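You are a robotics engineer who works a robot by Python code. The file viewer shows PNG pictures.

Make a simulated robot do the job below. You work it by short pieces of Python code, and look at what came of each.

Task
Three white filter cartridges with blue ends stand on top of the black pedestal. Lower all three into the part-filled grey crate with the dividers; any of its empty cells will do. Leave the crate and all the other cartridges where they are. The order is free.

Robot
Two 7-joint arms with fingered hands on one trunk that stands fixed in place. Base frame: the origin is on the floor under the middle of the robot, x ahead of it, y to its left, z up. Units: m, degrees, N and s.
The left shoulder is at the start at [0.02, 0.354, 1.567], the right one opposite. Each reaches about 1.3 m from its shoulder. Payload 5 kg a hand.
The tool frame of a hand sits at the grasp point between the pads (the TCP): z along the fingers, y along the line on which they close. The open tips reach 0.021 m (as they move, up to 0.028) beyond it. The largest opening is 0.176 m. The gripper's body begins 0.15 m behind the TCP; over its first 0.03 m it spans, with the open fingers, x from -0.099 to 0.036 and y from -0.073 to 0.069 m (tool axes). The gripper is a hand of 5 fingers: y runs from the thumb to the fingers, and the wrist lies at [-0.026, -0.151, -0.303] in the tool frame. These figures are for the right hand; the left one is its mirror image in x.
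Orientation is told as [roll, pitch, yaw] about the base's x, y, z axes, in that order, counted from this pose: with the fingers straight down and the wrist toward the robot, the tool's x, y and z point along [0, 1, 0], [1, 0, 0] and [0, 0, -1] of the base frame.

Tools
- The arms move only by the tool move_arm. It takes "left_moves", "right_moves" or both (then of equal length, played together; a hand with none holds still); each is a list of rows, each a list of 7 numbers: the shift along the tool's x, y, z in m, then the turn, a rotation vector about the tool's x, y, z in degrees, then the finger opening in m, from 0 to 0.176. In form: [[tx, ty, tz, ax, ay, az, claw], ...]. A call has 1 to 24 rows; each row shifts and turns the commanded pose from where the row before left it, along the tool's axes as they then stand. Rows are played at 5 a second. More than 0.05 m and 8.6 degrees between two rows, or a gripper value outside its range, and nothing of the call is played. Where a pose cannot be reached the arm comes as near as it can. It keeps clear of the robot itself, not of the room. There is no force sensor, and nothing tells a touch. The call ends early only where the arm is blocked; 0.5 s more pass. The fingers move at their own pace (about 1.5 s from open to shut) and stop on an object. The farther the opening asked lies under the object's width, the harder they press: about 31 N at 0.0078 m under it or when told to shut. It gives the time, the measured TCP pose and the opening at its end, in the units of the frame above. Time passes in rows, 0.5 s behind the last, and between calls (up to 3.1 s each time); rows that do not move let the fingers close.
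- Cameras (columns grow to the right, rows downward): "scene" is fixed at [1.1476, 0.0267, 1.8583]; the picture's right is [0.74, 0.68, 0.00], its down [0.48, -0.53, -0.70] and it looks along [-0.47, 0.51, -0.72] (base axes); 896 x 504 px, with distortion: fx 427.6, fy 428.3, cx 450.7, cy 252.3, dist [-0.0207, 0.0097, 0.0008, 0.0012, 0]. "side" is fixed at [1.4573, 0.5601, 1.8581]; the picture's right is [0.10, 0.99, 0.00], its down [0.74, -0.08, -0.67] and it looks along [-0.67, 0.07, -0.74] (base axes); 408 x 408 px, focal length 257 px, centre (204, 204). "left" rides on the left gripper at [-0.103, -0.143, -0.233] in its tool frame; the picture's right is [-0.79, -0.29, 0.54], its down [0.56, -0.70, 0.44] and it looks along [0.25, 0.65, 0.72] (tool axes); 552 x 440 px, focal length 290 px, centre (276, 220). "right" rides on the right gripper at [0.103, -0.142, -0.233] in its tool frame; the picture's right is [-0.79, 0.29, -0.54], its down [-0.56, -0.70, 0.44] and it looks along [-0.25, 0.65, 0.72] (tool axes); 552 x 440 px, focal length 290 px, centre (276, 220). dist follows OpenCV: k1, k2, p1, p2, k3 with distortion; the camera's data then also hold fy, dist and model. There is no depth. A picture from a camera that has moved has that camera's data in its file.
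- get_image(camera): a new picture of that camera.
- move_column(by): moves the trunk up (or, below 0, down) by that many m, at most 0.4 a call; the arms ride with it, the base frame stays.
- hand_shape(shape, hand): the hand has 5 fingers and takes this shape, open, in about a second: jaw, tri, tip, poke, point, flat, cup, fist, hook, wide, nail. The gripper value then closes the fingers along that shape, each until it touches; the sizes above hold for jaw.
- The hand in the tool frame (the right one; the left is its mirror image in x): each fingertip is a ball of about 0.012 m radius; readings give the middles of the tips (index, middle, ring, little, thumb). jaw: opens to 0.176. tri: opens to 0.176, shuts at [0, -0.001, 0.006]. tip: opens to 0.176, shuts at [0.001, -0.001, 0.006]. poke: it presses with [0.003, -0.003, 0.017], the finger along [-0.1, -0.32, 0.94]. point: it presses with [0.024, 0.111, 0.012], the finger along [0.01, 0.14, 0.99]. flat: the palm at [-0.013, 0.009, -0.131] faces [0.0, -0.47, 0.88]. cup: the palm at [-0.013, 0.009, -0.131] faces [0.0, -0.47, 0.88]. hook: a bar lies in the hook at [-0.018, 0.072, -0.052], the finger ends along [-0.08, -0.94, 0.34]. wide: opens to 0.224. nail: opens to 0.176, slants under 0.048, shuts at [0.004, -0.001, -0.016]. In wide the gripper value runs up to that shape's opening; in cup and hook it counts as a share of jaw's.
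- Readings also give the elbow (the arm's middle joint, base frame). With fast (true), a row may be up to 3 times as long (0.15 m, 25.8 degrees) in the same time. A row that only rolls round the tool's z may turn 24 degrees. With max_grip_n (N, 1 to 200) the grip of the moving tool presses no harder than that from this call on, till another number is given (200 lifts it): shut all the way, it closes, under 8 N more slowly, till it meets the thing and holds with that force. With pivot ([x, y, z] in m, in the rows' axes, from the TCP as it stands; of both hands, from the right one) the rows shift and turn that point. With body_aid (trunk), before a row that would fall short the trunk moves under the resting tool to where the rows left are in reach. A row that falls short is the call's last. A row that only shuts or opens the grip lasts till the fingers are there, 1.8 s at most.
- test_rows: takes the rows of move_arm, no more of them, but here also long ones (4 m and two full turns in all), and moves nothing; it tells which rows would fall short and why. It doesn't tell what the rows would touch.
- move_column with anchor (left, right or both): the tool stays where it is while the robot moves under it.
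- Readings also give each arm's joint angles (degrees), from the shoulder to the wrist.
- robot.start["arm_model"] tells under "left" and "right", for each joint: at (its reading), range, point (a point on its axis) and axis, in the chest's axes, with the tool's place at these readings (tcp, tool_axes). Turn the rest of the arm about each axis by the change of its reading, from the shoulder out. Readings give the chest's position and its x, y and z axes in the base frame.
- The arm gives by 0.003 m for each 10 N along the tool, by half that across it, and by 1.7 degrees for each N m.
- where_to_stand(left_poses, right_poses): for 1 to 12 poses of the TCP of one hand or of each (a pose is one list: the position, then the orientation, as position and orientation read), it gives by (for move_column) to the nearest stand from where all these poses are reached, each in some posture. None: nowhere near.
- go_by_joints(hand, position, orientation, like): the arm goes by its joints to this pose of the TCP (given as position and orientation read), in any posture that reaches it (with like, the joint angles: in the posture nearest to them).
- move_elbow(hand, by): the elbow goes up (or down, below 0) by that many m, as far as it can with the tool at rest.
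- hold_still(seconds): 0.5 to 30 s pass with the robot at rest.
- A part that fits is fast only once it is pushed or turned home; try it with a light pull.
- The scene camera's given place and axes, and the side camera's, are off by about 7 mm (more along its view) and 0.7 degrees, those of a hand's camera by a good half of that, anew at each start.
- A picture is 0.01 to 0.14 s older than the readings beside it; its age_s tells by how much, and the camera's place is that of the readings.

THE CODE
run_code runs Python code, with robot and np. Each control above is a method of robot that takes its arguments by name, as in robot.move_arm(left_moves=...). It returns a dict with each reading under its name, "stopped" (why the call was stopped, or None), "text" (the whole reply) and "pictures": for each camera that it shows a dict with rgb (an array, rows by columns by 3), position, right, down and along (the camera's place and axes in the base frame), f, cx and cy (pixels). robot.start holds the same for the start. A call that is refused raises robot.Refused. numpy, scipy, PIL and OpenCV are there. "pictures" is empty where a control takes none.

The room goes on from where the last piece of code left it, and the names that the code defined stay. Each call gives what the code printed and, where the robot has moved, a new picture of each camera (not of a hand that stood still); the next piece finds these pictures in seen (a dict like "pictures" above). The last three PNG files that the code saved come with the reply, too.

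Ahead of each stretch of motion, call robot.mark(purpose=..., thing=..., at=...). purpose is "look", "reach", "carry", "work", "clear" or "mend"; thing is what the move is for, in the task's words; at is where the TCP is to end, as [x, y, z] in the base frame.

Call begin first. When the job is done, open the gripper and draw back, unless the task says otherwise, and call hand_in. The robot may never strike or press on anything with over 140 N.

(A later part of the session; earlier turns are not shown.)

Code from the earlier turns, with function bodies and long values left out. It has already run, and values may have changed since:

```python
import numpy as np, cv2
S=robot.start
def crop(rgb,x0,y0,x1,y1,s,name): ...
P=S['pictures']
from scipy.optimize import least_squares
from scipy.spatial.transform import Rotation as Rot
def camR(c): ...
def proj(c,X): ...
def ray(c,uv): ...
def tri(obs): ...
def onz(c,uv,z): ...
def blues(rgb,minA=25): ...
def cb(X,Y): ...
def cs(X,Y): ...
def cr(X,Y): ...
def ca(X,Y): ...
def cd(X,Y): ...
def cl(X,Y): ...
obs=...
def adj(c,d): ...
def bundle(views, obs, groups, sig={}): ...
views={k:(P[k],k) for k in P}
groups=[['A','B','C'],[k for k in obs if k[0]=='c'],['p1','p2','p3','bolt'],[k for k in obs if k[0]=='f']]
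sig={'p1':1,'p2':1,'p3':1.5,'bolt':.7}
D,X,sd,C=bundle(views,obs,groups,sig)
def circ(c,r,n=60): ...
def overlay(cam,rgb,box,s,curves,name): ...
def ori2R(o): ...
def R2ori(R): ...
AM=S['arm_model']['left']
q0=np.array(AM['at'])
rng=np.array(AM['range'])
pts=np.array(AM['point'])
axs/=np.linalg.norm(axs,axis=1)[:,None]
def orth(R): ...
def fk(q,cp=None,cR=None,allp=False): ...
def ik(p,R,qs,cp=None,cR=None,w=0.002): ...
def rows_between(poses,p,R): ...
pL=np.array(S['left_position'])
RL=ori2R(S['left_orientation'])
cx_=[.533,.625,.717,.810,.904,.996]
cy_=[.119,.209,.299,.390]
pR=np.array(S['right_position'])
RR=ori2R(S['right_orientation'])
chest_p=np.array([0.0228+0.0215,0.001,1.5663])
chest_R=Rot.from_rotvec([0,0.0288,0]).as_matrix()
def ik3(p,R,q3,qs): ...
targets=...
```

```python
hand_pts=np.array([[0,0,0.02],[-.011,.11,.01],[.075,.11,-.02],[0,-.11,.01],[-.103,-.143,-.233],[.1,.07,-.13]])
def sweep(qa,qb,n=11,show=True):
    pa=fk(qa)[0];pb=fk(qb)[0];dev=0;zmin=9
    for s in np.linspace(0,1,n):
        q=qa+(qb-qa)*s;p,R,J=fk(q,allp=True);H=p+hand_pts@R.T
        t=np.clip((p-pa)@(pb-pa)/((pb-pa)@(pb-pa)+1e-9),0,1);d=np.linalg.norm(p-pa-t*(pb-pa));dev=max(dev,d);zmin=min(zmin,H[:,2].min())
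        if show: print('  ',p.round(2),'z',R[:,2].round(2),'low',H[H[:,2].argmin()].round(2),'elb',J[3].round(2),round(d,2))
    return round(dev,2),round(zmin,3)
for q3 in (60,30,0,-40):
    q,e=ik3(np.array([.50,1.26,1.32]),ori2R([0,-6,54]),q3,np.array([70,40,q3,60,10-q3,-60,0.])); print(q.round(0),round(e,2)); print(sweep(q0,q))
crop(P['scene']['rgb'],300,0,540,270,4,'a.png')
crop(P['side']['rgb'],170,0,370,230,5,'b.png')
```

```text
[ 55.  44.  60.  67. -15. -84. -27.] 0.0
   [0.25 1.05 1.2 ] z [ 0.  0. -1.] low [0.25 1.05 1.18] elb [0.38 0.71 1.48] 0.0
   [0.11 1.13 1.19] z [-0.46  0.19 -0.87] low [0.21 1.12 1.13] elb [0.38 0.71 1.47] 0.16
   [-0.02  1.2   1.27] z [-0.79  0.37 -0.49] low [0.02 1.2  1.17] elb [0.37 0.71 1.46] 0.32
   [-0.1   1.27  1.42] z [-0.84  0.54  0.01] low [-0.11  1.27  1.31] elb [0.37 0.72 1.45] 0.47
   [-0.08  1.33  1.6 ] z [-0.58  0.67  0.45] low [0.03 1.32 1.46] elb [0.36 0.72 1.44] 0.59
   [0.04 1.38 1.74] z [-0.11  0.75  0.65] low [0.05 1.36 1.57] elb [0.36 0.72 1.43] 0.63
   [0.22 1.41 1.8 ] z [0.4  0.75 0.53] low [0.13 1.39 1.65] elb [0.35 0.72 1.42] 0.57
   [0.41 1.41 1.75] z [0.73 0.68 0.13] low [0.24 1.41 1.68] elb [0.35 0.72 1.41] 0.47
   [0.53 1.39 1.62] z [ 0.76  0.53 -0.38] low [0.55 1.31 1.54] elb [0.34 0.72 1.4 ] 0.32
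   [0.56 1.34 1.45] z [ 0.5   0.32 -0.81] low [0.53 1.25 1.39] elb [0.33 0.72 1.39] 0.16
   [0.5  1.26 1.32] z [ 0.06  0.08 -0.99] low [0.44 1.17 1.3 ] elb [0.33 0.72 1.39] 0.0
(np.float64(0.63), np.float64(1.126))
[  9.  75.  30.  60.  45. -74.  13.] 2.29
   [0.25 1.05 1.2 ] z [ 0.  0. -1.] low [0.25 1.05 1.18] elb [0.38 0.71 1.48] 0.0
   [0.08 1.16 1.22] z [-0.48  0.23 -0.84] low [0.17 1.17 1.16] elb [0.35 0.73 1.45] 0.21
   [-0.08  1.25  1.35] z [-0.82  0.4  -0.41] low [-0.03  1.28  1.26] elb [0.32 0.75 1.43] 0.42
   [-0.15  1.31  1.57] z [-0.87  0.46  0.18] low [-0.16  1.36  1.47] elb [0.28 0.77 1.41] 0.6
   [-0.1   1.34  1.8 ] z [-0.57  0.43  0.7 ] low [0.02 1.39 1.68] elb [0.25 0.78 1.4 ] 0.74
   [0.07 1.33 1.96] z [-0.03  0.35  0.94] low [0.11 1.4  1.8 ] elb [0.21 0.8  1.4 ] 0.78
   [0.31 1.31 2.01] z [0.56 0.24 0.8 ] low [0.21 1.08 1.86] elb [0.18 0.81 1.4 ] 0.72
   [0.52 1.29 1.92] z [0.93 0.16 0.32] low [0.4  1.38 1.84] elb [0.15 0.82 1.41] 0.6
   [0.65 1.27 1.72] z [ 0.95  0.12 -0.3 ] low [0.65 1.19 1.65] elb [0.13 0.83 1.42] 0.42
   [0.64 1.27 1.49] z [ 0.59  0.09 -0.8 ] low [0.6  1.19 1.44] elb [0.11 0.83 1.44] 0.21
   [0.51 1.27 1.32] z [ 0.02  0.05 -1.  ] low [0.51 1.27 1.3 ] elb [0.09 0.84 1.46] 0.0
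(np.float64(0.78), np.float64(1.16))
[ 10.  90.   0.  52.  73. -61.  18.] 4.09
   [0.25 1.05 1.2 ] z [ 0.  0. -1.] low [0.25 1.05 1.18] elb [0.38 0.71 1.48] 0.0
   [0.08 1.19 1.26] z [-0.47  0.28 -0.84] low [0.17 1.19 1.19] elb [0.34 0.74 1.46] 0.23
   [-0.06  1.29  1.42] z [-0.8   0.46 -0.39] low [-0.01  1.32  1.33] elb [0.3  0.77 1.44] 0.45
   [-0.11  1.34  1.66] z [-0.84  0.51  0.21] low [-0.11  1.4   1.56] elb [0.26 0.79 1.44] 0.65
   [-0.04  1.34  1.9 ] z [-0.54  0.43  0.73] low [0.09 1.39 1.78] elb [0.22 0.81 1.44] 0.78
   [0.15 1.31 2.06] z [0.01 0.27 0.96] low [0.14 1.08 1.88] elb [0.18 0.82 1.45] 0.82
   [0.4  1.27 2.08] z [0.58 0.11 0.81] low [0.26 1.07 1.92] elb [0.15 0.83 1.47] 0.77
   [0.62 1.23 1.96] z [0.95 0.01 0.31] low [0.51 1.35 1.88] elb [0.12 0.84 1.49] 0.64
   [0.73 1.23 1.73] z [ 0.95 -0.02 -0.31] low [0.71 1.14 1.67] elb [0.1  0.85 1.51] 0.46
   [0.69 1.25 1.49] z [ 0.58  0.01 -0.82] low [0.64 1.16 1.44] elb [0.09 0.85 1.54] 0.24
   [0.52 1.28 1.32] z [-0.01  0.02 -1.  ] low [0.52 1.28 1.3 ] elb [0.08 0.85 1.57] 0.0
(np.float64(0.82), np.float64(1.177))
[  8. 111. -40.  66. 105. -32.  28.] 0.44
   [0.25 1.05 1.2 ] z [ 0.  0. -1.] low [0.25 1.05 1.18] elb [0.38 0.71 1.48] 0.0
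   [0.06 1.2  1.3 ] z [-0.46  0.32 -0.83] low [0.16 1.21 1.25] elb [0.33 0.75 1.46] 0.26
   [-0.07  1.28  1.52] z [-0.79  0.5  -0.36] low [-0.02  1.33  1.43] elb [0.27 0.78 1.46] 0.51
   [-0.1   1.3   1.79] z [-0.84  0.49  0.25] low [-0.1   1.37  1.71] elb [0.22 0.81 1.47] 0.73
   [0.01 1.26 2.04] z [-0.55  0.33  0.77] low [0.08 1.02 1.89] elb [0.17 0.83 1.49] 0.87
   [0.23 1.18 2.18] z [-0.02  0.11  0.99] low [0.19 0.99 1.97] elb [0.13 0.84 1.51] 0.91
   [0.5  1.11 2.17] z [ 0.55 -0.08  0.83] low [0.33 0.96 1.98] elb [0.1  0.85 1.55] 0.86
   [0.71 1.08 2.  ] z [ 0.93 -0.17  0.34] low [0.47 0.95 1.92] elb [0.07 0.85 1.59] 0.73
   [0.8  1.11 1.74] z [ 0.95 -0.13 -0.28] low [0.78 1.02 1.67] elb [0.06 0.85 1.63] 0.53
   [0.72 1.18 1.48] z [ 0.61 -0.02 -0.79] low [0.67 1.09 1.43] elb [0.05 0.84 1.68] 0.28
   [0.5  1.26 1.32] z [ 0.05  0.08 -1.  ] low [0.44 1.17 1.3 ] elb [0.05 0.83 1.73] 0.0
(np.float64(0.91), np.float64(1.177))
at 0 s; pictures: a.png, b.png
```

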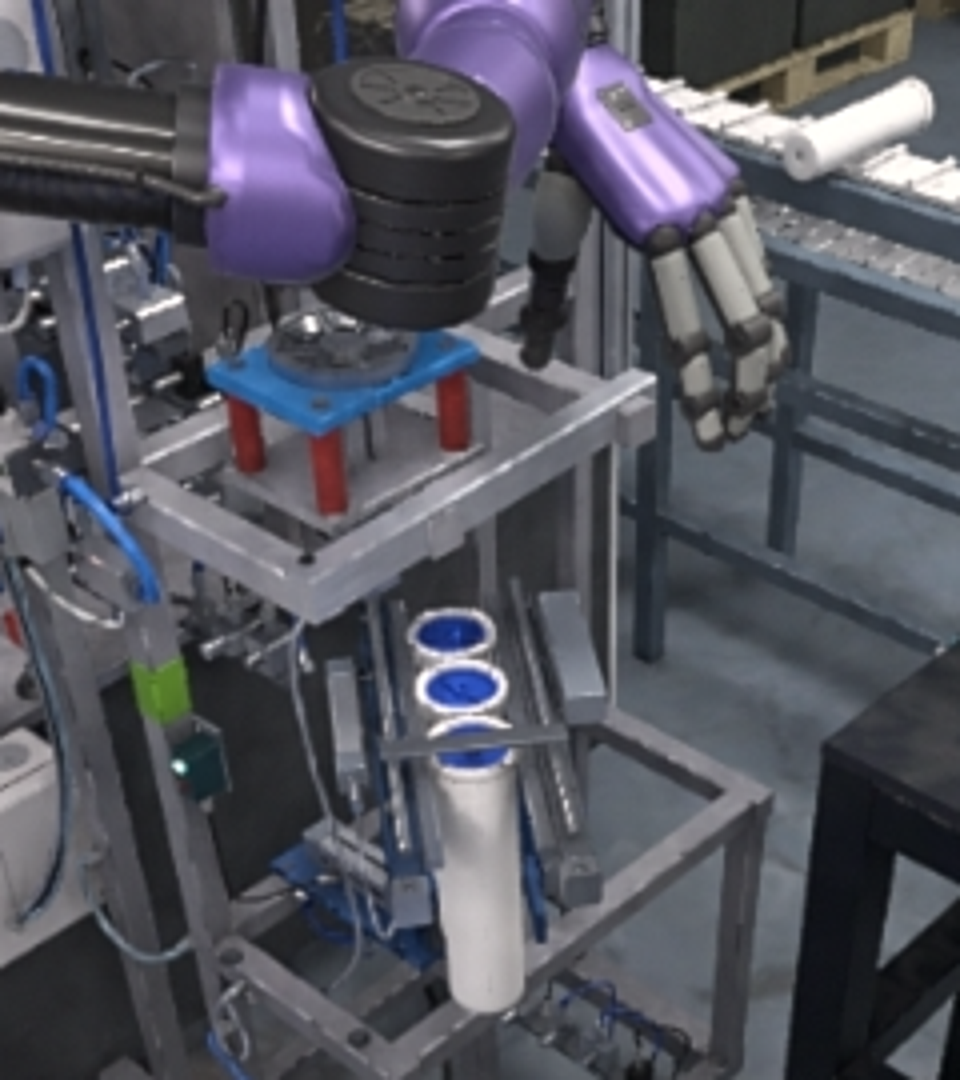

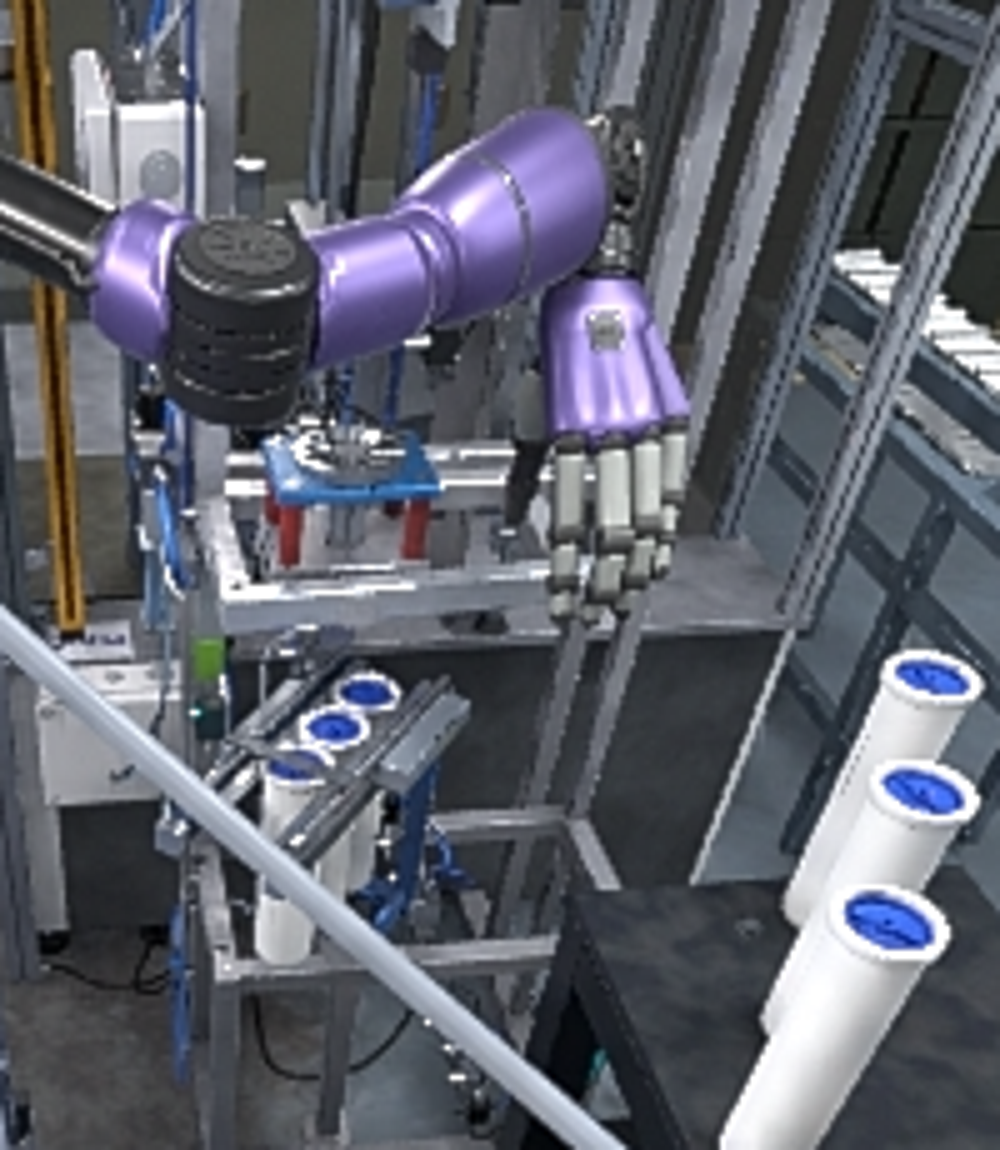

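```python
occ0={(0,3):X['c03'],(0,2):X['c02'],(1,3):X['c13'],(1,2):X['c12'],(2,1):X['c21'],(3,3):X['c33'],(4,1):X['c41'],(4,0):X['c40'],(5,0):X['c50'],(5,3):X['c53']}
occ0={k:v[:2] for k,v in occ0.items()}
cx_=[.538,.630,.722,.814,.906,.998]; cy_=[.119,.209,.299,.390]
def clear(cell,yaw,occ,rad=.055):
    c=np.array([cx_[cell[0]],cy_[cell[1]]]);R=ori2R([0,0,yaw])[:2,:2];m=9
    for t in ([-.003,-rad],[-.014,rad-.002],[.016,rad-.002],[-.003,-rad-.012],[-.014,rad+.012],[.016,rad+.012],[-.003,-.047],[-.014,.045],[.016,.045]):
        p=c+R@t
        for o in occ.values(): m=min(m,np.linalg.norm(p-o)-.052)
        m=min(m,p[0]-.49-.012,1.042-p[0]-.012,p[1]-.076-.012,.432-p[1]-.012)
    return m
def tst(cell,yaw,pitch=-6,roll=0,zh=1.20):
    R=ori2R([roll,pitch,yaw]); c=[cx_[cell[0]],cy_[cell[1]]]
    L=rows_between([([.40,1.10,1.28],ori2R([0,-3,30]),.15),([*X['A'][:2],1.26],ori2R([roll,pitch,54]),.1),([.75,.8,1.26],ori2R([roll,pitch,(54+yaw)/2-10]),.1),([*c,zh],R,.1),([*c,1.05],R,.1),([*c,.86],R,.1)],pL,RL)
    t=robot.test_rows(left_moves=L)['text'].split('\n')[0]
    return 'ok' if 'every' in t else t[27:110]
for r_ in range(6):
  for c_ in range(4):
    if (r_,c_) in occ0: continue
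    good=[(y,round(clear((r_,c_),y,occ0)*1000)) for y in range(-180,1,10) if clear((r_,c_),y,occ0)>.002]
    print((r_,c_),good)
for cell,yaws in (((4,2),(-35,-40,-45,-120,-135)),((3,1),(-80,-90,-100,-110)),((3,2),(-45,-50,-55,-120,-135)),((2,2),(-45,-55,-135)),((1,1),(-135,)),((3,0),(-160,-180)),((2,0),(-160,))):
    for y in yaws: print(cell,y,tst(cell,y))
```

```text
(0, 0) []
(0, 1) []
(1, 0) [(-180, 15), (-170, 4), (-10, 6), (0, 17)]
(1, 1) [(-140, 11), (-50, 5)]
(2, 0) [(-180, 15), (-170, 4), (-10, 6), (0, 17)]
(2, 2) []
(2, 3) []
(3, 0) []
(3, 1) [(-130, 4), (-120, 13), (-110, 21), (-100, 29), (-90, 30), (-80, 21), (-70, 14), (-60, 11), (-50, 6)]
(3, 2) [(-180, 24), (-170, 15), (-160, 8), (-150, 5), (-140, 7), (-50, 11), (-40, 12), (-30, 11), (-20, 13), (-10, 20), (0, 29)]
(4, 2) [(-180, 26), (-170, 24), (-160, 16), (-150, 10), (-140, 3), (-30, 10), (-20, 18), (-10, 26), (0, 23)]
(4, 3) []
(5, 1) []
(5, 2) []
(4, 2) -35 ok
(4, 2) -40 ok
(4, 2) -45 ok
(4, 2) -120  row 4, 5, 6 (row 4: the arm is stretched; short by 0.08 m and 12.0 degrees; the la
(4, 2) -135  row 4, 5, 6 (row 4: the arm is stretched; short by 0.149 m and 24.0 degrees; no cl
(3, 1) -80 ok
(3, 1) -90 ok
(3, 1) -100 ok
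(3, 1) -110  row 6 (row 6: the arm is stretched; short by 0.022 m and 0.0 degrees; the last pos
(3, 2) -45  row 4 (row 4: the arm would meet the robot's body; short by 0.013 m and 1.0 degree
(3, 2) -50 ok
(3, 2) -55 ok
(3, 2) -120  row 6 (row 6: joint 3 at its end (1 is at the shoulder); short by 0.098 m and 0.0 
(3, 2) -135  row 5, 6 (row 5: the arm is stretched; short by 0.019 m and 0.0 degrees; the last 
(2, 2) -45  row 4, 5, 6 (row 4: the arm would meet the robot's body; short by 0.05 m and 4.0 d
(2, 2) -55  row 4, 5 (row 4: the arm would meet the robot's body; short by 0.02 m and 2.0 degr
(2, 2) -135 ok
(1, 1) -135  row 4, 5, 6 (row 4: the arm would meet the robot's body; short by 0.078 m and 11.0
(3, 0) -160  row 4, 5, 6 (row 4: joint 3, 6 at its end (1 is at the shoulder); short by 0.073 m
(3, 0) -180  row 4, 5, 6 (row 4: joint 3, 6 at its end (1 is at the shoulder); short by 0.16 m 
(2, 0) -160  row 4, 5, 6 (row 4: the arm would meet the robot's body; short by 0.096 m and 13.0
at 0 s; pictures: scene, side
```

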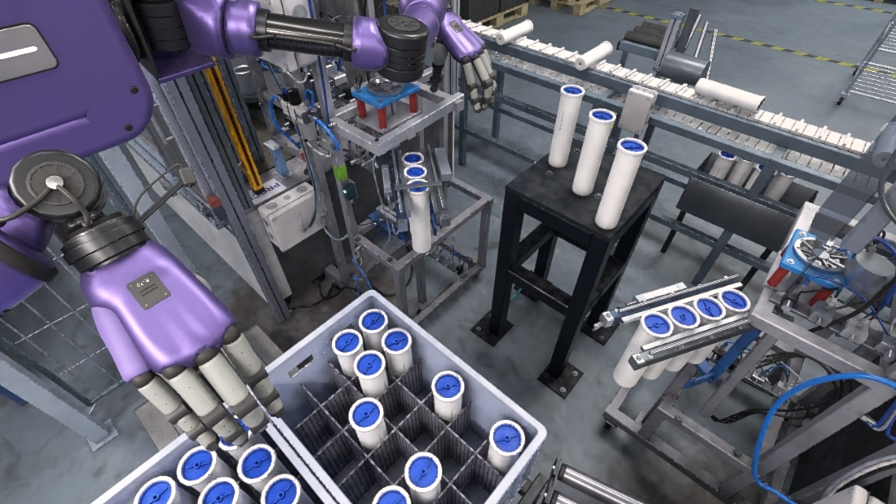

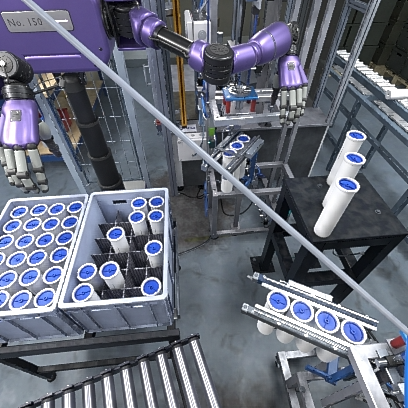

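```python
from scipy.optimize import minimize
def rodr(a,th):
    K=np.array([[0,-a[2],a[1]],[a[2],0,-a[0]],[-a[1],a[0],0]]); return np.eye(3)+np.sin(th)[:,None,None]*K+(1-np.cos(th))[:,None,None]*(K@K)
TA=orth(np.array(AM['tool_axes']).T)
def fkv(Q):
    n=len(Q);R=np.tile(np.eye(3),(n,1,1));t=np.zeros((n,3));J=[]
    for i in range(7):
        J.append(chest_p+(R@pts[i]+t)@chest_R.T); Ri=rodr(axs[i],np.radians(Q[:,i]-q0[i]))
        t=t+np.einsum('nij,nj->ni',R,pts[i]-Ri@pts[i]); R=R@Ri
    return chest_p+(R@np.array(AM['tcp'])+t)@chest_R.T, chest_R@R@TA, np.stack(J,1)
pH=np.array([*X['A'][:2],1.30]); RH=ori2R([0,-6,54])
def legs(qm,qh,n=16):
    s=np.linspace(0,1,n)[:,None]; out=[]
    for a,b in((q0,qm),(qm,qh)):
        p,R,J=fkv(a+(b-a)*s); d=p[-1]-p[0]; t=np.clip((p-p[0])@d/(d@d),0,1); dev=np.linalg.norm(p-p[0]-t[:,None]*d,axis=1)
        H=p[:,None,:]+np.einsum('nij,kj->nki',R,hand_pts); out.append((p,R,J,dev,H))
    return out
def cost(x):
    qm,qh=x[:7],x[7:]; L=legs(qm,qh); c=0
    for p,R,J,dev,H in L:
        c+=np.linalg.norm(np.diff(p,axis=0),axis=1).sum()+.5*np.linalg.norm(np.diff(J[:,5],axis=0),axis=1).sum()+.3*np.linalg.norm(np.diff(J[:,3],axis=0),axis=1).sum()
        c+=.15*np.arccos(np.clip((np.einsum('nij,nij->n',R[1:],R[:-1])-1)/2,-1,1)).sum()
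        c+=300*(np.maximum(dev-.13,0)**2).sum()
        zl=np.interp(H[...,0],[.36,.45],[1.175,1.27]); c+=500*(np.maximum(zl-H[...,2],0)**2).sum()
        c+=500*(np.maximum(.10-H[...,0],0)**2).sum()+500*(np.maximum(1.38-J[:,3,2],0)**2).sum()+500*(np.maximum(H[...,1]-1.52,0)**2).sum()
    p,R=L[1][0][-1],L[1][1][-1]
    c+=3000*((p-pH)**2).sum()+100*((R-RH)**2).sum()
    return c
res=[]
for q3 in (10,-30):
    qh,e=ik3(pH,RH,q3,np.array([60,50,q3,45,25-q3,-55,5.]))
    for qm in ([75,40,50,70,60,0,50],[75,40,60,60,40,20,60],[70,40,30,70,30,-20,40]):
        bd=[(a+5,b-5) for a,b in rng]*2; bd[9]=(-60,10); bd[7]=(40,110)
        o=minimize(cost,np.r_[qm,qh],bounds=bd,method='L-BFGS-B',options={'maxiter':300,'eps':1e-4}); res.append(o); print(round(o.fun,3),o.x.round(0))
o=min(res,key=lambda o:o.fun); qm,qh=o.x[:7],o.x[7:]
print(sweep(q0,qm),sweep(qm,qh))
```

```text
3.141 [ 85.  43.  23.   7.  88.  64.  31.  40.  72.  10.  41.  39. -67.   2.]
3.141 [ 85.  43.  23.   7.  88.  64.  31.  40.  72.  10.  41.  39. -67.   2.]
3.141 [ 85.  43.  23.   7.  88.  64.  31.  40.  72.  10.  41.  39. -67.   2.]
2.957 [ 82.  46. -10.   7. 112.  62.  43.  40.  87. -30.  46.  72. -53.  14.]
2.957 [ 82.  46. -10.   7. 112.  62.  43.  40.  87. -30.  46.  72. -53.  14.]
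2.957 [ 82.  46. -10.   7. 112.  62.  43.  40.  87. -30.  46.  72. -53.  14.]
   [0.25 1.05 1.2 ] z [ 0.  0. -1.] low [0.25 1.05 1.18] elb [0.38 0.71 1.48] 0.0
   [0.26 1.13 1.25] z [-0.17  0.18 -0.97] low [0.37 1.11 1.22] elb [0.38 0.71 1.49] 0.05
   [0.29 1.19 1.31] z [-0.32  0.36 -0.88] low [0.38 1.16 1.26] elb [0.38 0.72 1.5 ] 0.09
   [0.32 1.25 1.38] z [-0.42  0.54 -0.73] low [0.39 1.22 1.3 ] elb [0.38 0.72 1.51] 0.12
   [0.36 1.29 1.44] z [-0.48  0.7  -0.54] low [0.41 1.26 1.34] elb [0.38 0.72 1.52] 0.13
   [0.41 1.32 1.5 ] z [-0.47  0.82 -0.32] low [0.44 1.3  1.39] elb [0.38 0.72 1.52] 0.13
   [0.47 1.34 1.54] z [-0.42  0.9  -0.11] low [0.47 1.33 1.43] elb [0.39 0.72 1.53] 0.12
   [0.52 1.35 1.57] z [-0.31  0.95  0.09] low [0.59 1.36 1.45] elb [0.39 0.72 1.54] 0.09
   [0.58 1.35 1.58] z [-0.16  0.96  0.24] low [0.61 1.37 1.45] elb [0.39 0.71 1.54] 0.06
   [0.62 1.36 1.57] z [0.   0.94 0.34] low [0.67 1.28 1.42] elb [0.39 0.71 1.55] 0.03
   [0.64 1.37 1.55] z [0.17 0.91 0.37] low [0.64 1.29 1.39] elb [0.39 0.71 1.55] 0.0
   [0.64 1.37 1.55] z [0.17 0.91 0.37] low [0.64 1.29 1.39] elb [0.39 0.71 1.55] 0.0
   [0.66 1.41 1.59] z [0.37 0.82 0.44] low [0.63 1.35 1.43] elb [0.37 0.73 1.53] 0.06
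   [0.69 1.43 1.62] z [0.57 0.7  0.44] low [0.62 1.4  1.46] elb [0.34 0.76 1.51] 0.1
   [0.72 1.43 1.63] z [0.75 0.56 0.35] low [0.61 1.43 1.49] elb [0.31 0.77 1.5 ] 0.12
   [0.75 1.42 1.62] z [0.88 0.42 0.19] low [0.61 1.44 1.51] elb [0.27 0.79 1.49] 0.13
   [0.77 1.4  1.59] z [ 0.95  0.3  -0.03] low [0.61 1.45 1.52] elb [0.24 0.81 1.49] 0.13
   [0.77 1.38 1.53] z [ 0.94  0.2  -0.28] low [0.79 1.28 1.48] elb [0.21 0.82 1.49] 0.13
   [0.75 1.36 1.47] z [ 0.83  0.14 -0.54] low [0.74 1.26 1.41] elb [0.18 0.83 1.5 ] 0.13
   [0.7  1.34 1.4 ] z [ 0.64  0.1  -0.77] low [0.67 1.25 1.35] elb [0.15 0.84 1.51] 0.11
   [0.63 1.33 1.34] z [ 0.37  0.08 -0.93] low [0.58 1.24 1.3 ] elb [0.12 0.85 1.53] 0.07
   [0.54 1.32 1.3 ] z [ 0.06  0.08 -0.99] low [0.47 1.23 1.28] elb [0.1  0.85 1.55] 0.0
(np.float64(0.13), np.float64(1.177)) (np.float64(0.13), np.float64(1.279))
at 0 s; pictures: none, as the robot has not moved
```

```python
sa=lambda X_,Y:(300+X_/4,Y/4); sb=lambda X_,Y:(170+X_/5,Y/5)
for n,(a,b) in {'plateFR':((322,420),(275,492)),'plateFL':((478,350),(438,485)),'plateBR':((210,378),(265,445)),'frameFR':((305,575),(228,580)),'frameBR':((130,470),(205,490)),'rack1':((452,634),(368,692)),'rack3':((472,745),(297,765))}.items():
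    print(n,tri([(C['scene'],np.array(sa(*a))),(C['side'],np.array(sb(*b)))]))
print('post base?',onz(C['side'],sb(790,615),.9),onz(C['side'],sb(725,535),.9))
def cost(x):
    qm,qh=x[:7],x[7:]; L=legs(qm,qh); c=0
    for p,R,J,dev,H in L:
        c+=np.linalg.norm(np.diff(p,axis=0),axis=1).sum()+.5*np.linalg.norm(np.diff(J[:,5],axis=0),axis=1).sum()+.3*np.linalg.norm(np.diff(J[:,3],axis=0),axis=1).sum()
        c+=.4*np.arccos(np.clip((np.einsum('nij,nij->n',R[1:],R[:-1])-1)/2,-1,1)).sum()
        c+=1000*(np.maximum(dev-.165,0)**2).sum()
        zl=np.interp(H[...,0],[.36,.45],[1.175,1.27]); c+=500*(np.maximum(zl-H[...,2],0)**2).sum()
        c+=500*(np.maximum(.10-H[...,0],0)**2).sum()+500*(np.maximum(1.38-J[:,3,2],0)**2).sum()+500*(np.maximum(H[...,1]-1.52,0)**2).sum()+500*(np.maximum(.17-J[:,3,0],0)**2).sum()
    p,R=L[1][0][-1],L[1][1][-1]
    c+=3000*((p-pH)**2).sum()+100*((R-RH)**2).sum()
    return c
res=[]
for q3 in (30,-30):
    qh,e=ik3(pH,RH,q3,np.array([60,50,q3,45,25-q3,-55,5.]))
    for qm in ([75,40,50,70,60,0,50],[75,40,80,50,0,-10,90],[70,40,30,50,30,-20,40]):
        bd=[(a+5,b-5) for a,b in rng]*2; bd[9]=(-80,50); bd[7]=(40,110); bd[3]=(20,120)
        o=minimize(cost,np.r_[qm,qh],bounds=bd,method='L-BFGS-B',options={'maxiter':300,'eps':1e-4}); res.append(o); print(round(o.fun,3),o.x.round(0))
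o=min(res,key=lambda o:o.fun); qm,qh=o.x[:7],o.x[7:]
print(sweep(q0,qm),sweep(qm,qh))
```

```text
plateFR (array([0.19619745, 0.78171106, 1.25152441]), [array([0., 0.]), array([ 0., -0.])])
plateFL (array([0.18923375, 0.95272996, 1.24522193]), [array([-0.1, -0.4]), array([-0.1,  0.2])])
plateBR (array([0.04491373, 0.79434333, 1.23202695]), [array([-0. , -0.2]), array([-0. ,  0.1])])
frameFR (array([0.21585409, 0.73149161, 1.16013139]), [array([-0.4, -2.5]), array([-0.4,  1.4])])
frameBR (array([-0.0010056 ,  0.73337906,  1.161561  ]), [array([-0.1, -0.5]), array([-0.1,  0.3])])
rack1 (array([0.18524078, 0.90701853, 0.99841814]), [array([-0. , -0.2]), array([-0. ,  0.1])])
rack3 (array([0.31519497, 0.80187289, 0.99943531]), [array([0.1, 0.3]), array([ 0. , -0.2])])
post base? [-0.08633443  1.57300285  0.9       ] [-0.31914913  1.57133031  0.9       ]
4.203 [ 72.  42.  39.  20.  78.  60.  14.  40.  63.  32.  47.  21. -72.  -5.]
4.2 [ 72.  42.  40.  20.  75.  62.  11.  40.  63.  31.  47.  21. -72.  -5.]
4.2 [ 72.  42.  40.  20.  75.  62.  12.  40.  63.  31.  47.  21. -72.  -5.]
4.2 [ 72.  42.  40.  20.  75.  62.  11.  40.  63.  31.  47.  21. -72.  -5.]
4.201 [ 72.  42.  39.  20.  75.  62.  11.  40.  63.  31.  47.  21. -72.  -5.]
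4.2 [ 72.  42.  40.  20.  75.  62.  11.  40.  63.  31.  47.  21. -72.  -5.]
   [0.25 1.05 1.2 ] z [ 0.  0. -1.] low [0.25 1.05 1.18] elb [0.38 0.71 1.48] 0.0
   [0.24 1.1  1.21] z [-0.18  0.11 -0.98] low [0.35 1.07 1.18] elb [0.38 0.71 1.48] 0.04
   [0.24 1.15 1.23] z [-0.34  0.25 -0.91] low [0.33 1.11 1.17] elb [0.38 0.71 1.48] 0.08
   [0.24 1.2  1.26] z [-0.47  0.4  -0.79] low [0.31 1.15 1.18] elb [0.38 0.71 1.48] 0.11
   [0.25 1.25 1.3 ] z [-0.54  0.55 -0.63] low [0.29 1.2  1.2 ] elb [0.38 0.71 1.48] 0.14
   [0.27 1.29 1.34] z [-0.55  0.7  -0.46] low [0.28 1.25 1.24] elb [0.38 0.71 1.48] 0.16
   [0.31 1.33 1.39] z [-0.49  0.83 -0.28] low [0.38 1.31 1.27] elb [0.38 0.71 1.48] 0.17
   [0.36 1.36 1.43] z [-0.37  0.92 -0.11] low [0.4  1.34 1.3 ] elb [0.38 0.71 1.48] 0.15
   [0.43 1.38 1.46] z [-0.2   0.98  0.02] low [0.43 1.36 1.33] elb [0.39 0.71 1.48] 0.12
   [0.51 1.39 1.48] z [-0.01  1.    0.09] low [0.52 1.27 1.35] elb [0.39 0.71 1.48] 0.07
   [0.6  1.39 1.48] z [0.19 0.98 0.1 ] low [0.54 1.28 1.35] elb [0.39 0.71 1.48] 0.0
   [0.6  1.39 1.48] z [0.19 0.98 0.1 ] low [0.54 1.28 1.35] elb [0.39 0.71 1.48] 0.0
   [0.62 1.42 1.53] z [0.38 0.91 0.18] low [0.54 1.34 1.4 ] elb [0.37 0.72 1.47] 0.06
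   [0.66 1.44 1.56] z [0.56 0.8  0.2 ] low [0.54 1.39 1.44] elb [0.35 0.73 1.45] 0.11
   [0.69 1.43 1.58] z [0.72 0.68 0.14] low [0.55 1.42 1.48] elb [0.33 0.74 1.44] 0.15
   [0.73 1.42 1.57] z [0.83 0.56 0.  ] low [0.56 1.44 1.51] elb [0.31 0.75 1.43] 0.16
   [0.75 1.41 1.54] z [ 0.88  0.44 -0.19] low [0.79 1.32 1.48] elb [0.29 0.76 1.43] 0.16
   [0.75 1.39 1.49] z [ 0.85  0.35 -0.41] low [0.77 1.3  1.42] elb [0.27 0.77 1.42] 0.16
   [0.73 1.37 1.44] z [ 0.74  0.27 -0.62] low [0.72 1.28 1.37] elb [0.26 0.78 1.42] 0.14
   [0.69 1.35 1.38] z [ 0.56  0.2  -0.81] low [0.65 1.27 1.32] elb [0.24 0.79 1.42] 0.12
   [0.62 1.34 1.33] z [ 0.32  0.15 -0.93] low [0.57 1.25 1.29] elb [0.22 0.8  1.42] 0.07
   [0.54 1.32 1.3 ] z [ 0.06  0.09 -0.99] low [0.47 1.23 1.28] elb [0.2  0.81 1.43] 0.0
(np.float64(0.17), np.float64(1.173)) (np.float64(0.16), np.float64(1.278))
at 0 s; pictures: none, as the robot has not moved
```

```python
from scipy.interpolate import CubicSpline, PchipInterpolator
def state(r,h='left'): return np.array(r[h+'_position']),ori2R(r[h+'_orientation'])
def plan(p,R,w0,way,vmax=.042,wmax=7.5,n=None,ease=(True,True)):
    # way: list of (pos, ori(rpy) , width); smooth path with eased ends -> list of poses
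    K=np.array([[*p,*R2ori(R),w0]]+[[*a,*b,c] for a,b,c in way],float)
    d=np.maximum(np.linalg.norm(np.diff(K[:,:3],axis=0),axis=1)/vmax,np.linalg.norm(np.diff(K[:,3:6],axis=0),axis=1)/wmax)+1e-6
    u=np.r_[0,np.cumsum(d)]; f=PchipInterpolator(u,K); uu=np.linspace(0,u[-1],600); Z=f(uu)
    ds=np.maximum(np.linalg.norm(np.diff(Z[:,:3],axis=0),axis=1)/vmax,np.linalg.norm(np.diff(Z[:,3:6],axis=0),axis=1)/wmax)+1e-9
    s=np.r_[0,np.cumsum(ds)]; L=s[-1]
    def prof(n):
        v=np.ones(n)
        if ease[0]: v=np.minimum(v,(np.arange(n)+1)/2.6)
        if ease[1]: v=np.minimum(v,(n-np.arange(n)-.3)/3.)
        return v
    if n is None:
        n=1
        while prof(n).sum()<L: n+=1
    v=prof(n); ss=np.cumsum(v)/v.sum()*L; Z=f(np.interp(ss,s,uu))
    return [(z[:3],ori2R(z[3:6]),float(np.clip(z[6],0,.176))) for z in Z]
def show(r,h='left'):
    print('t',r['time_s'],'stopped',r['stopped'],r[h+'_position'],r[h+'_orientation'],'w',r[h+'_gripper_width'],'q',r[h+'_joint angles'],'elbow',r[h+'_elbow'])
robot.mark(purpose='reach',thing='white filter cartridge on the pedestal (nearest)',at=[float(X['A'][0]),float(X['A'][1]),1.19])
last=robot.hand_shape(shape='tri',hand='left'); print(last['text'])
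```

```text
time_s: 0.9
left_position: [0.2538, 1.0542, 1.1975]
left_orientation: [0.2, 0.2, 0.0]
left_gripper_width: 0.1743
left_shape: tri
left_fingertips: [[-0.0145, 0.0991, 0.0055], [0.0144, 0.0999, 0.0068], [0.0445, -0.0128, -0.0942], [0.0638, -0.0159, -0.0981], [-0.0005, -0.1015, 0.0038]]
left_joint angles: [76.9, 41.1, 95.6, 90.3, 130.8, 116.4, 56.7]
left_elbow: [0.3646, 0.7124, 1.4826]
right_position: [0.6615, 0.0484, 1.2347]
right_orientation: [0.0, 0.0, 0.0]
right_gripper_width: 0.1754
right_shape: jaw
right_fingertips: [[0.0112, 0.1002, 0.0052], [-0.0185, 0.1002, 0.0073], [-0.0478, 0.1012, 0.0007], [-0.0748, 0.0972, -0.0315], [-0.0005, -0.1014, 0.0035]]
right_joint angles: [75.9, 13.0, -78.9, 111.6, 41.1, -103.4, 87.3]
right_elbow: [0.5001, -0.4346, 1.4539]
trunk travel left (down, up): [-0.725, 0.076]
chest position: [0.0224, 0.0002, 1.5663]
chest axes: [[0.9999, 0.0, -0.0153], [0.0, 1.0, -0.0001], [0.0153, 0.0001, 0.9999]]
at 1 s; pictures: scene, side
```

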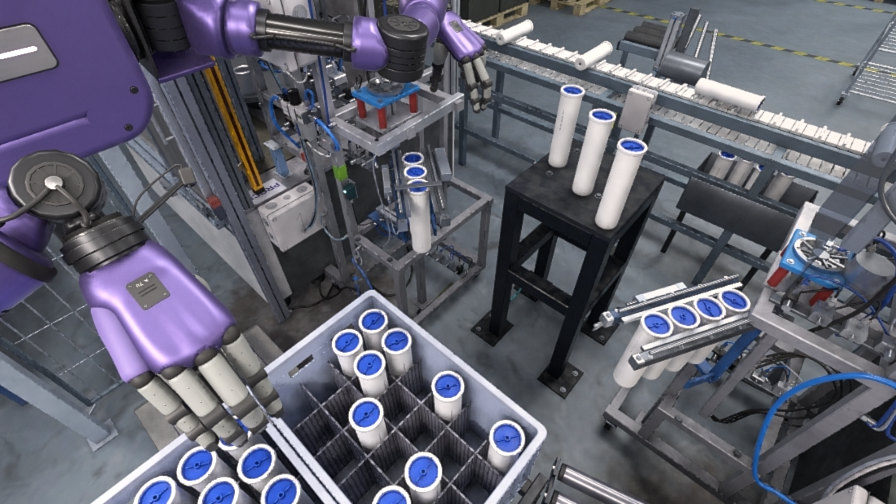

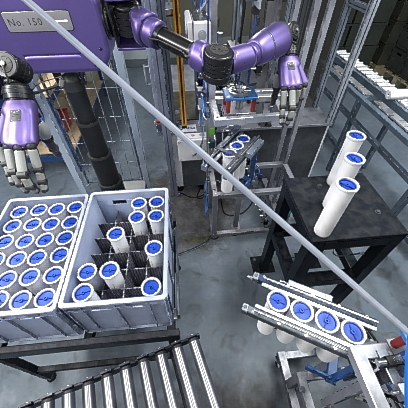

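```python
p,R=state(last)
way=[([.31,1.085,1.255],[0,-1,10],.16),([.43,1.19,1.29],[0,-3.5,35],.14),([*X['A'][:2],1.272],[0,-5,50],.13)]
poses=plan(p,R,.175,way); rows=rows_between(poses,p,R); print(len(rows))
t=robot.test_rows(left_moves=rows); print(t['text'])
if 'every row' in t['text']:
    last=robot.move_arm(left_moves=rows); show(last); print(last['left_fingertips'], last['chest position'])
```

```text
13
every row is in reach
left fingertips at the last pose, as now bent (base frame): [[0.612, 1.385, 1.276], [0.59, 1.405, 1.275], [0.489, 1.33, 1.365], [0.472, 1.341, 1.37], [0.472, 1.241, 1.26]]
t 4.8 stopped None [0.5369, 1.3183, 1.2753] [-0.3, -5.0, 50.1] w 0.1285 q [90.1, 46.3, 90.0, 43.0, 120.6, 58.9, 132.4] elbow [0.3411, 0.7404, 1.5685]
[[-0.0146, 0.077, 0.0064], [0.0163, 0.0766, 0.0068], [0.0431, -0.0116, -0.0969], [0.0642, -0.0136, -0.1082], [-0.0002, -0.078, 0.0046]] [0.0224, -0.0, 1.5665]
at 5 s; pictures: scene, left, side
```

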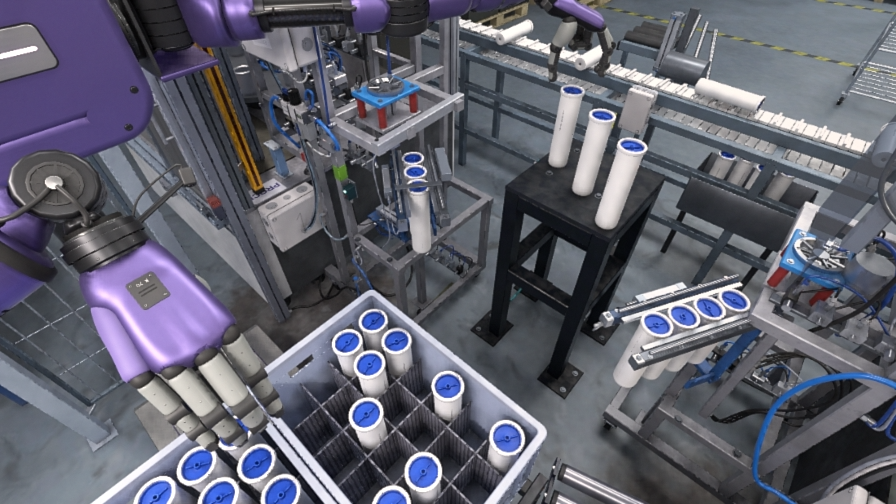

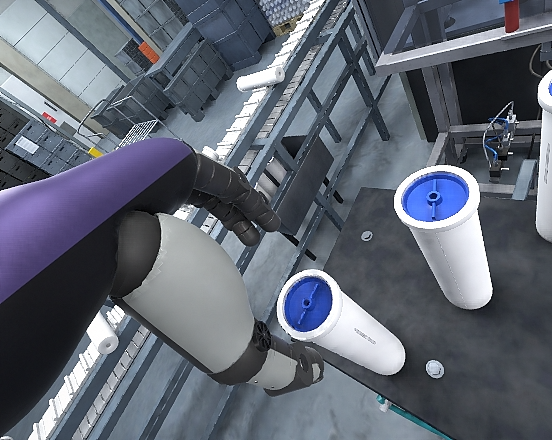

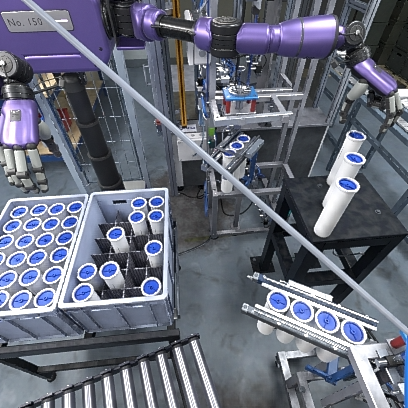

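```python
L1=seen['left']; bl=[b for b in blues(L1['rgb'],300)]; print([(round(a,1),round(b,1),c) for a,b,c in bl])
def nearest(cam,rgb,X3,minA=40,mx=25):
    uv=proj(cam,X3)[0]; b=min(blues(rgb,minA),key=lambda b:np.hypot(b[0]-uv[0],b[1]-uv[1])); 
    return (b[0],b[1]) if np.hypot(b[0]-uv[0],b[1]-uv[1])<mx else None
c1=adj(L1,D['left'])
def ellipse_centre_corr(cam,X3,uv,r=.03):
    # perspective: centroid of the projected disc vs projected centre
    e=proj(cam,circ(X3,r,200)); m=cv2.moments(e.astype(np.float32)); off=np.array([m['m10']/m['m00'],m['m01']/m['m00']])-proj(cam,X3)[0]
    return tuple(np.array(uv)-off)
views['L1']=(L1,'left')
for k in 'AB':
    uv=ellipse_centre_corr(c1,X[k],nearest(c1,L1['rgb'],X[k],300)); print(k,uv,proj(c1,X[k]),onz(c1,uv,1.216)); obs[k]['L1']=uv
obs['bolt']['L1']=(435,368.5)
D,X,sd,C=bundle(views,obs,groups,sig)
for m in D: print(m,D[m].round(4))
for k in ['A','B','C','bolt','c21','c41','c33']: print(k,X[k].round(4),sd[k].round(4),[np.round(proj(C[c],X[k])[0]-uv,1) for c,uv in obs[k].items()])
p,R=state(last); tips=p+np.array(last['left_fingertips'])@R.T
def cart(top,axis=np.array([0,0,1.])):
    a=axis/np.linalg.norm(axis); Rr=Rot.align_vectors([a],[[0,0,1]])[0].as_matrix()
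    return [(top+circ([0,0,0.002],.04)@Rr.T,(255,0,0)),(top+circ([0,0,-.278],.034)@Rr.T,(0,255,0))]
cur=cart(X['A'])+cart(X['B'])+[(t,(255,255,0)) for t in tips[[0,1,4]]]
overlay(C['L1'],L1['rgb'],(200,140,520,420),4,cur,'a.png')
overlay(C['scene'],seen['scene']['rgb'],(520,0,680,180),6,cur,'b.png')
```

```text
[(np.float64(435.5), np.float64(197.2), 2582), (np.float64(308.0), np.float64(304.4), 2053)]
A (np.float64(306.9640377352227), np.float64(303.1429486199984)) [[308.6086473  300.42850163]] [0.5346528  1.31966166 1.216     ]
B (np.float64(433.6277803527536), np.float64(196.42362662398554)) [[434.92989791 193.73591401]] [0.68929241 1.23313828 1.216     ]
left [ 0.0003 -0.0003 -0.0009  0.1472 -0.026   0.1939]
right [-0.0003  0.0003  0.0013  0.0905  0.4552  0.0792]
scene [-0.0007 -0.0039  0.0022  0.2207 -0.6399 -0.4351]
side [-0.0022  0.0011 -0.001  -0.0213  0.5924  0.0593]
A [0.535  1.3189 1.2159] [0.0019 0.0027 0.0038] [array([-0.1, -0. ]), array([0.1, 0. ]), array([ 0., -0.])]
B [0.6899 1.2326 1.2158] [0.0024 0.0025 0.0036] [array([-0., -0.]), array([ 0., -0.]), array([-0., -0.])]
C [0.8337 1.133  1.2159] [0.0027 0.0025 0.0035] [array([-0.1, -0. ]), array([0. , 0.1]), array([-0.1, -0. ])]
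bolt [0.5502 1.2424 0.9294] [0.0025 0.0024 0.0043] [array([0.2, 0.7]), array([0.5, 0.7]), array([0.4, 0.6]), array([0., 0.])]
c21 [0.7232 0.2103 0.8892] [0.0031 0.0033 0.0045] [array([-0. , -0.1]), array([ 0.2, -0.1]), array([ 0.2, -0. ])]
c41 [0.9086 0.2098 0.8895] [0.0033 0.0034 0.0045] [array([ 0. , -0.1]), array([0. , 0.1]), array([0.1, 0. ])]
c33 [0.8175 0.3884 0.8893] [0.003  0.0033 0.0045] [array([-0.,  0.]), array([-0. , -0.1]), array([-0. , -0.1])]
at 5 s; pictures: a.png, b.png
```

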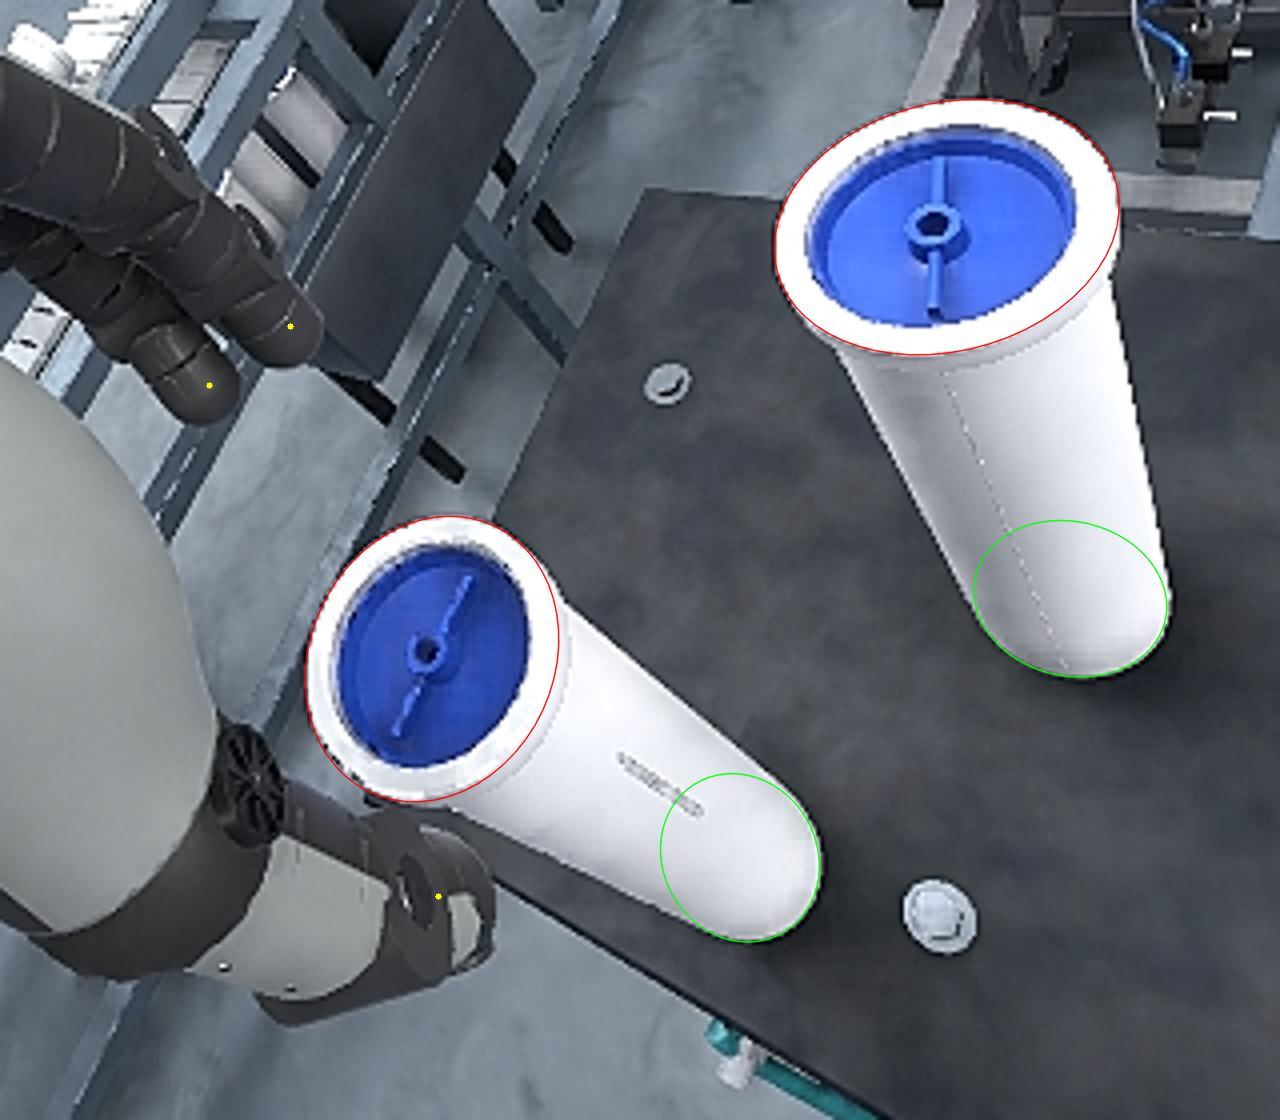

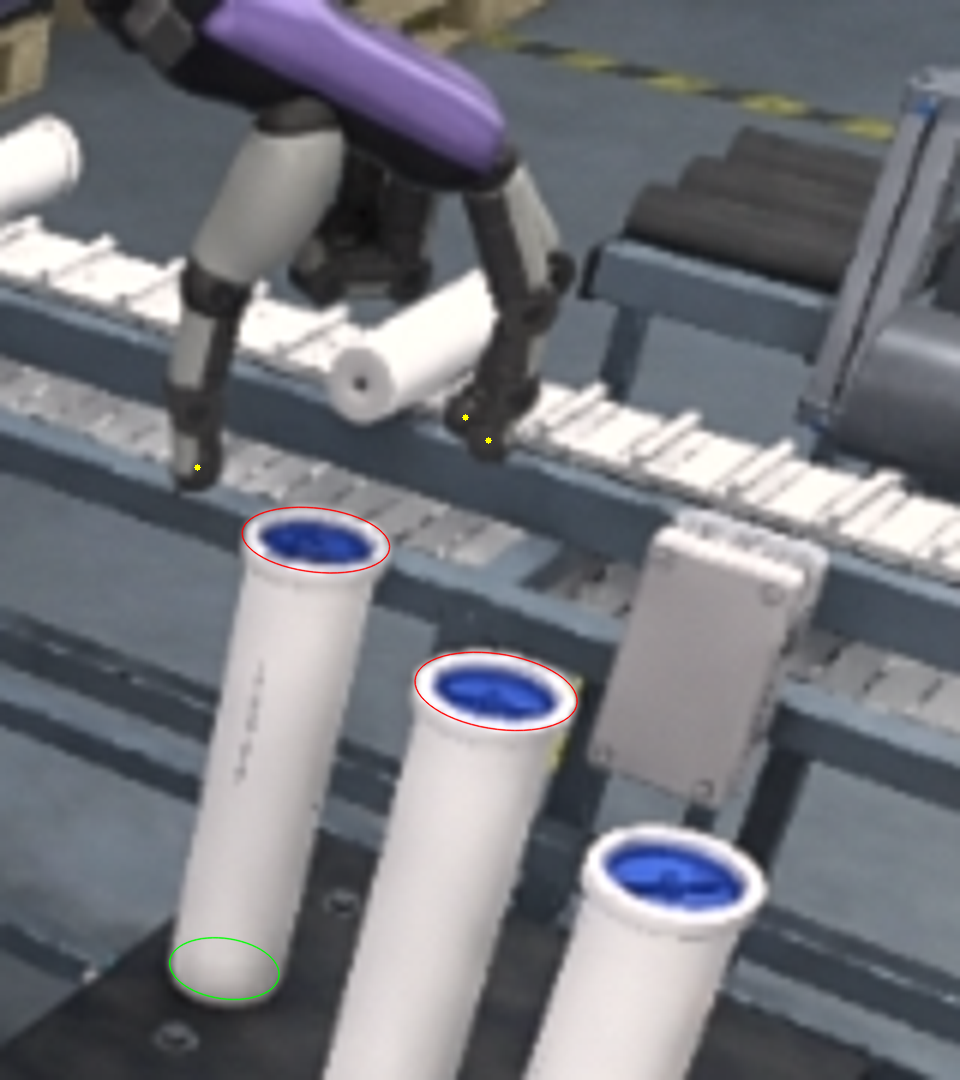

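```python
p,R=state(last)
g=[float(X['A'][0]),float(X['A'][1]),1.190]
robot.mark(purpose='reach',thing='white filter cartridge on the pedestal (nearest)',at=g)
poses=plan(p,R,.13,[([g[0],g[1],1.235],[0,-5,50],.125),(g,[0,-5,50],.112)],vmax=.03)
rows=rows_between(poses,p,R)+[[0,0,0,0,0,0,.055]]; print(len(rows))
last=robot.move_arm(left_moves=rows,max_grip_n=30); show(last); print(last['left_fingertips'])
```

```text
6
t 8.5 stopped None [0.5354, 1.3188, 1.188] [0.0, -5.0, 50.0] w 0.0586 q [83.3, 46.6, 97.6, 41.8, 123.1, 54.0, 129.5] elbow [0.3345, 0.7414, 1.5266]
[[-0.0158, 0.0415, 0.0072], [0.0151, 0.0388, 0.0065], [0.0437, -0.0079, -0.1139], [0.0651, -0.0103, -0.1227], [0.0003, -0.0472, 0.005]]
at 9 s; pictures: scene, left, side
```

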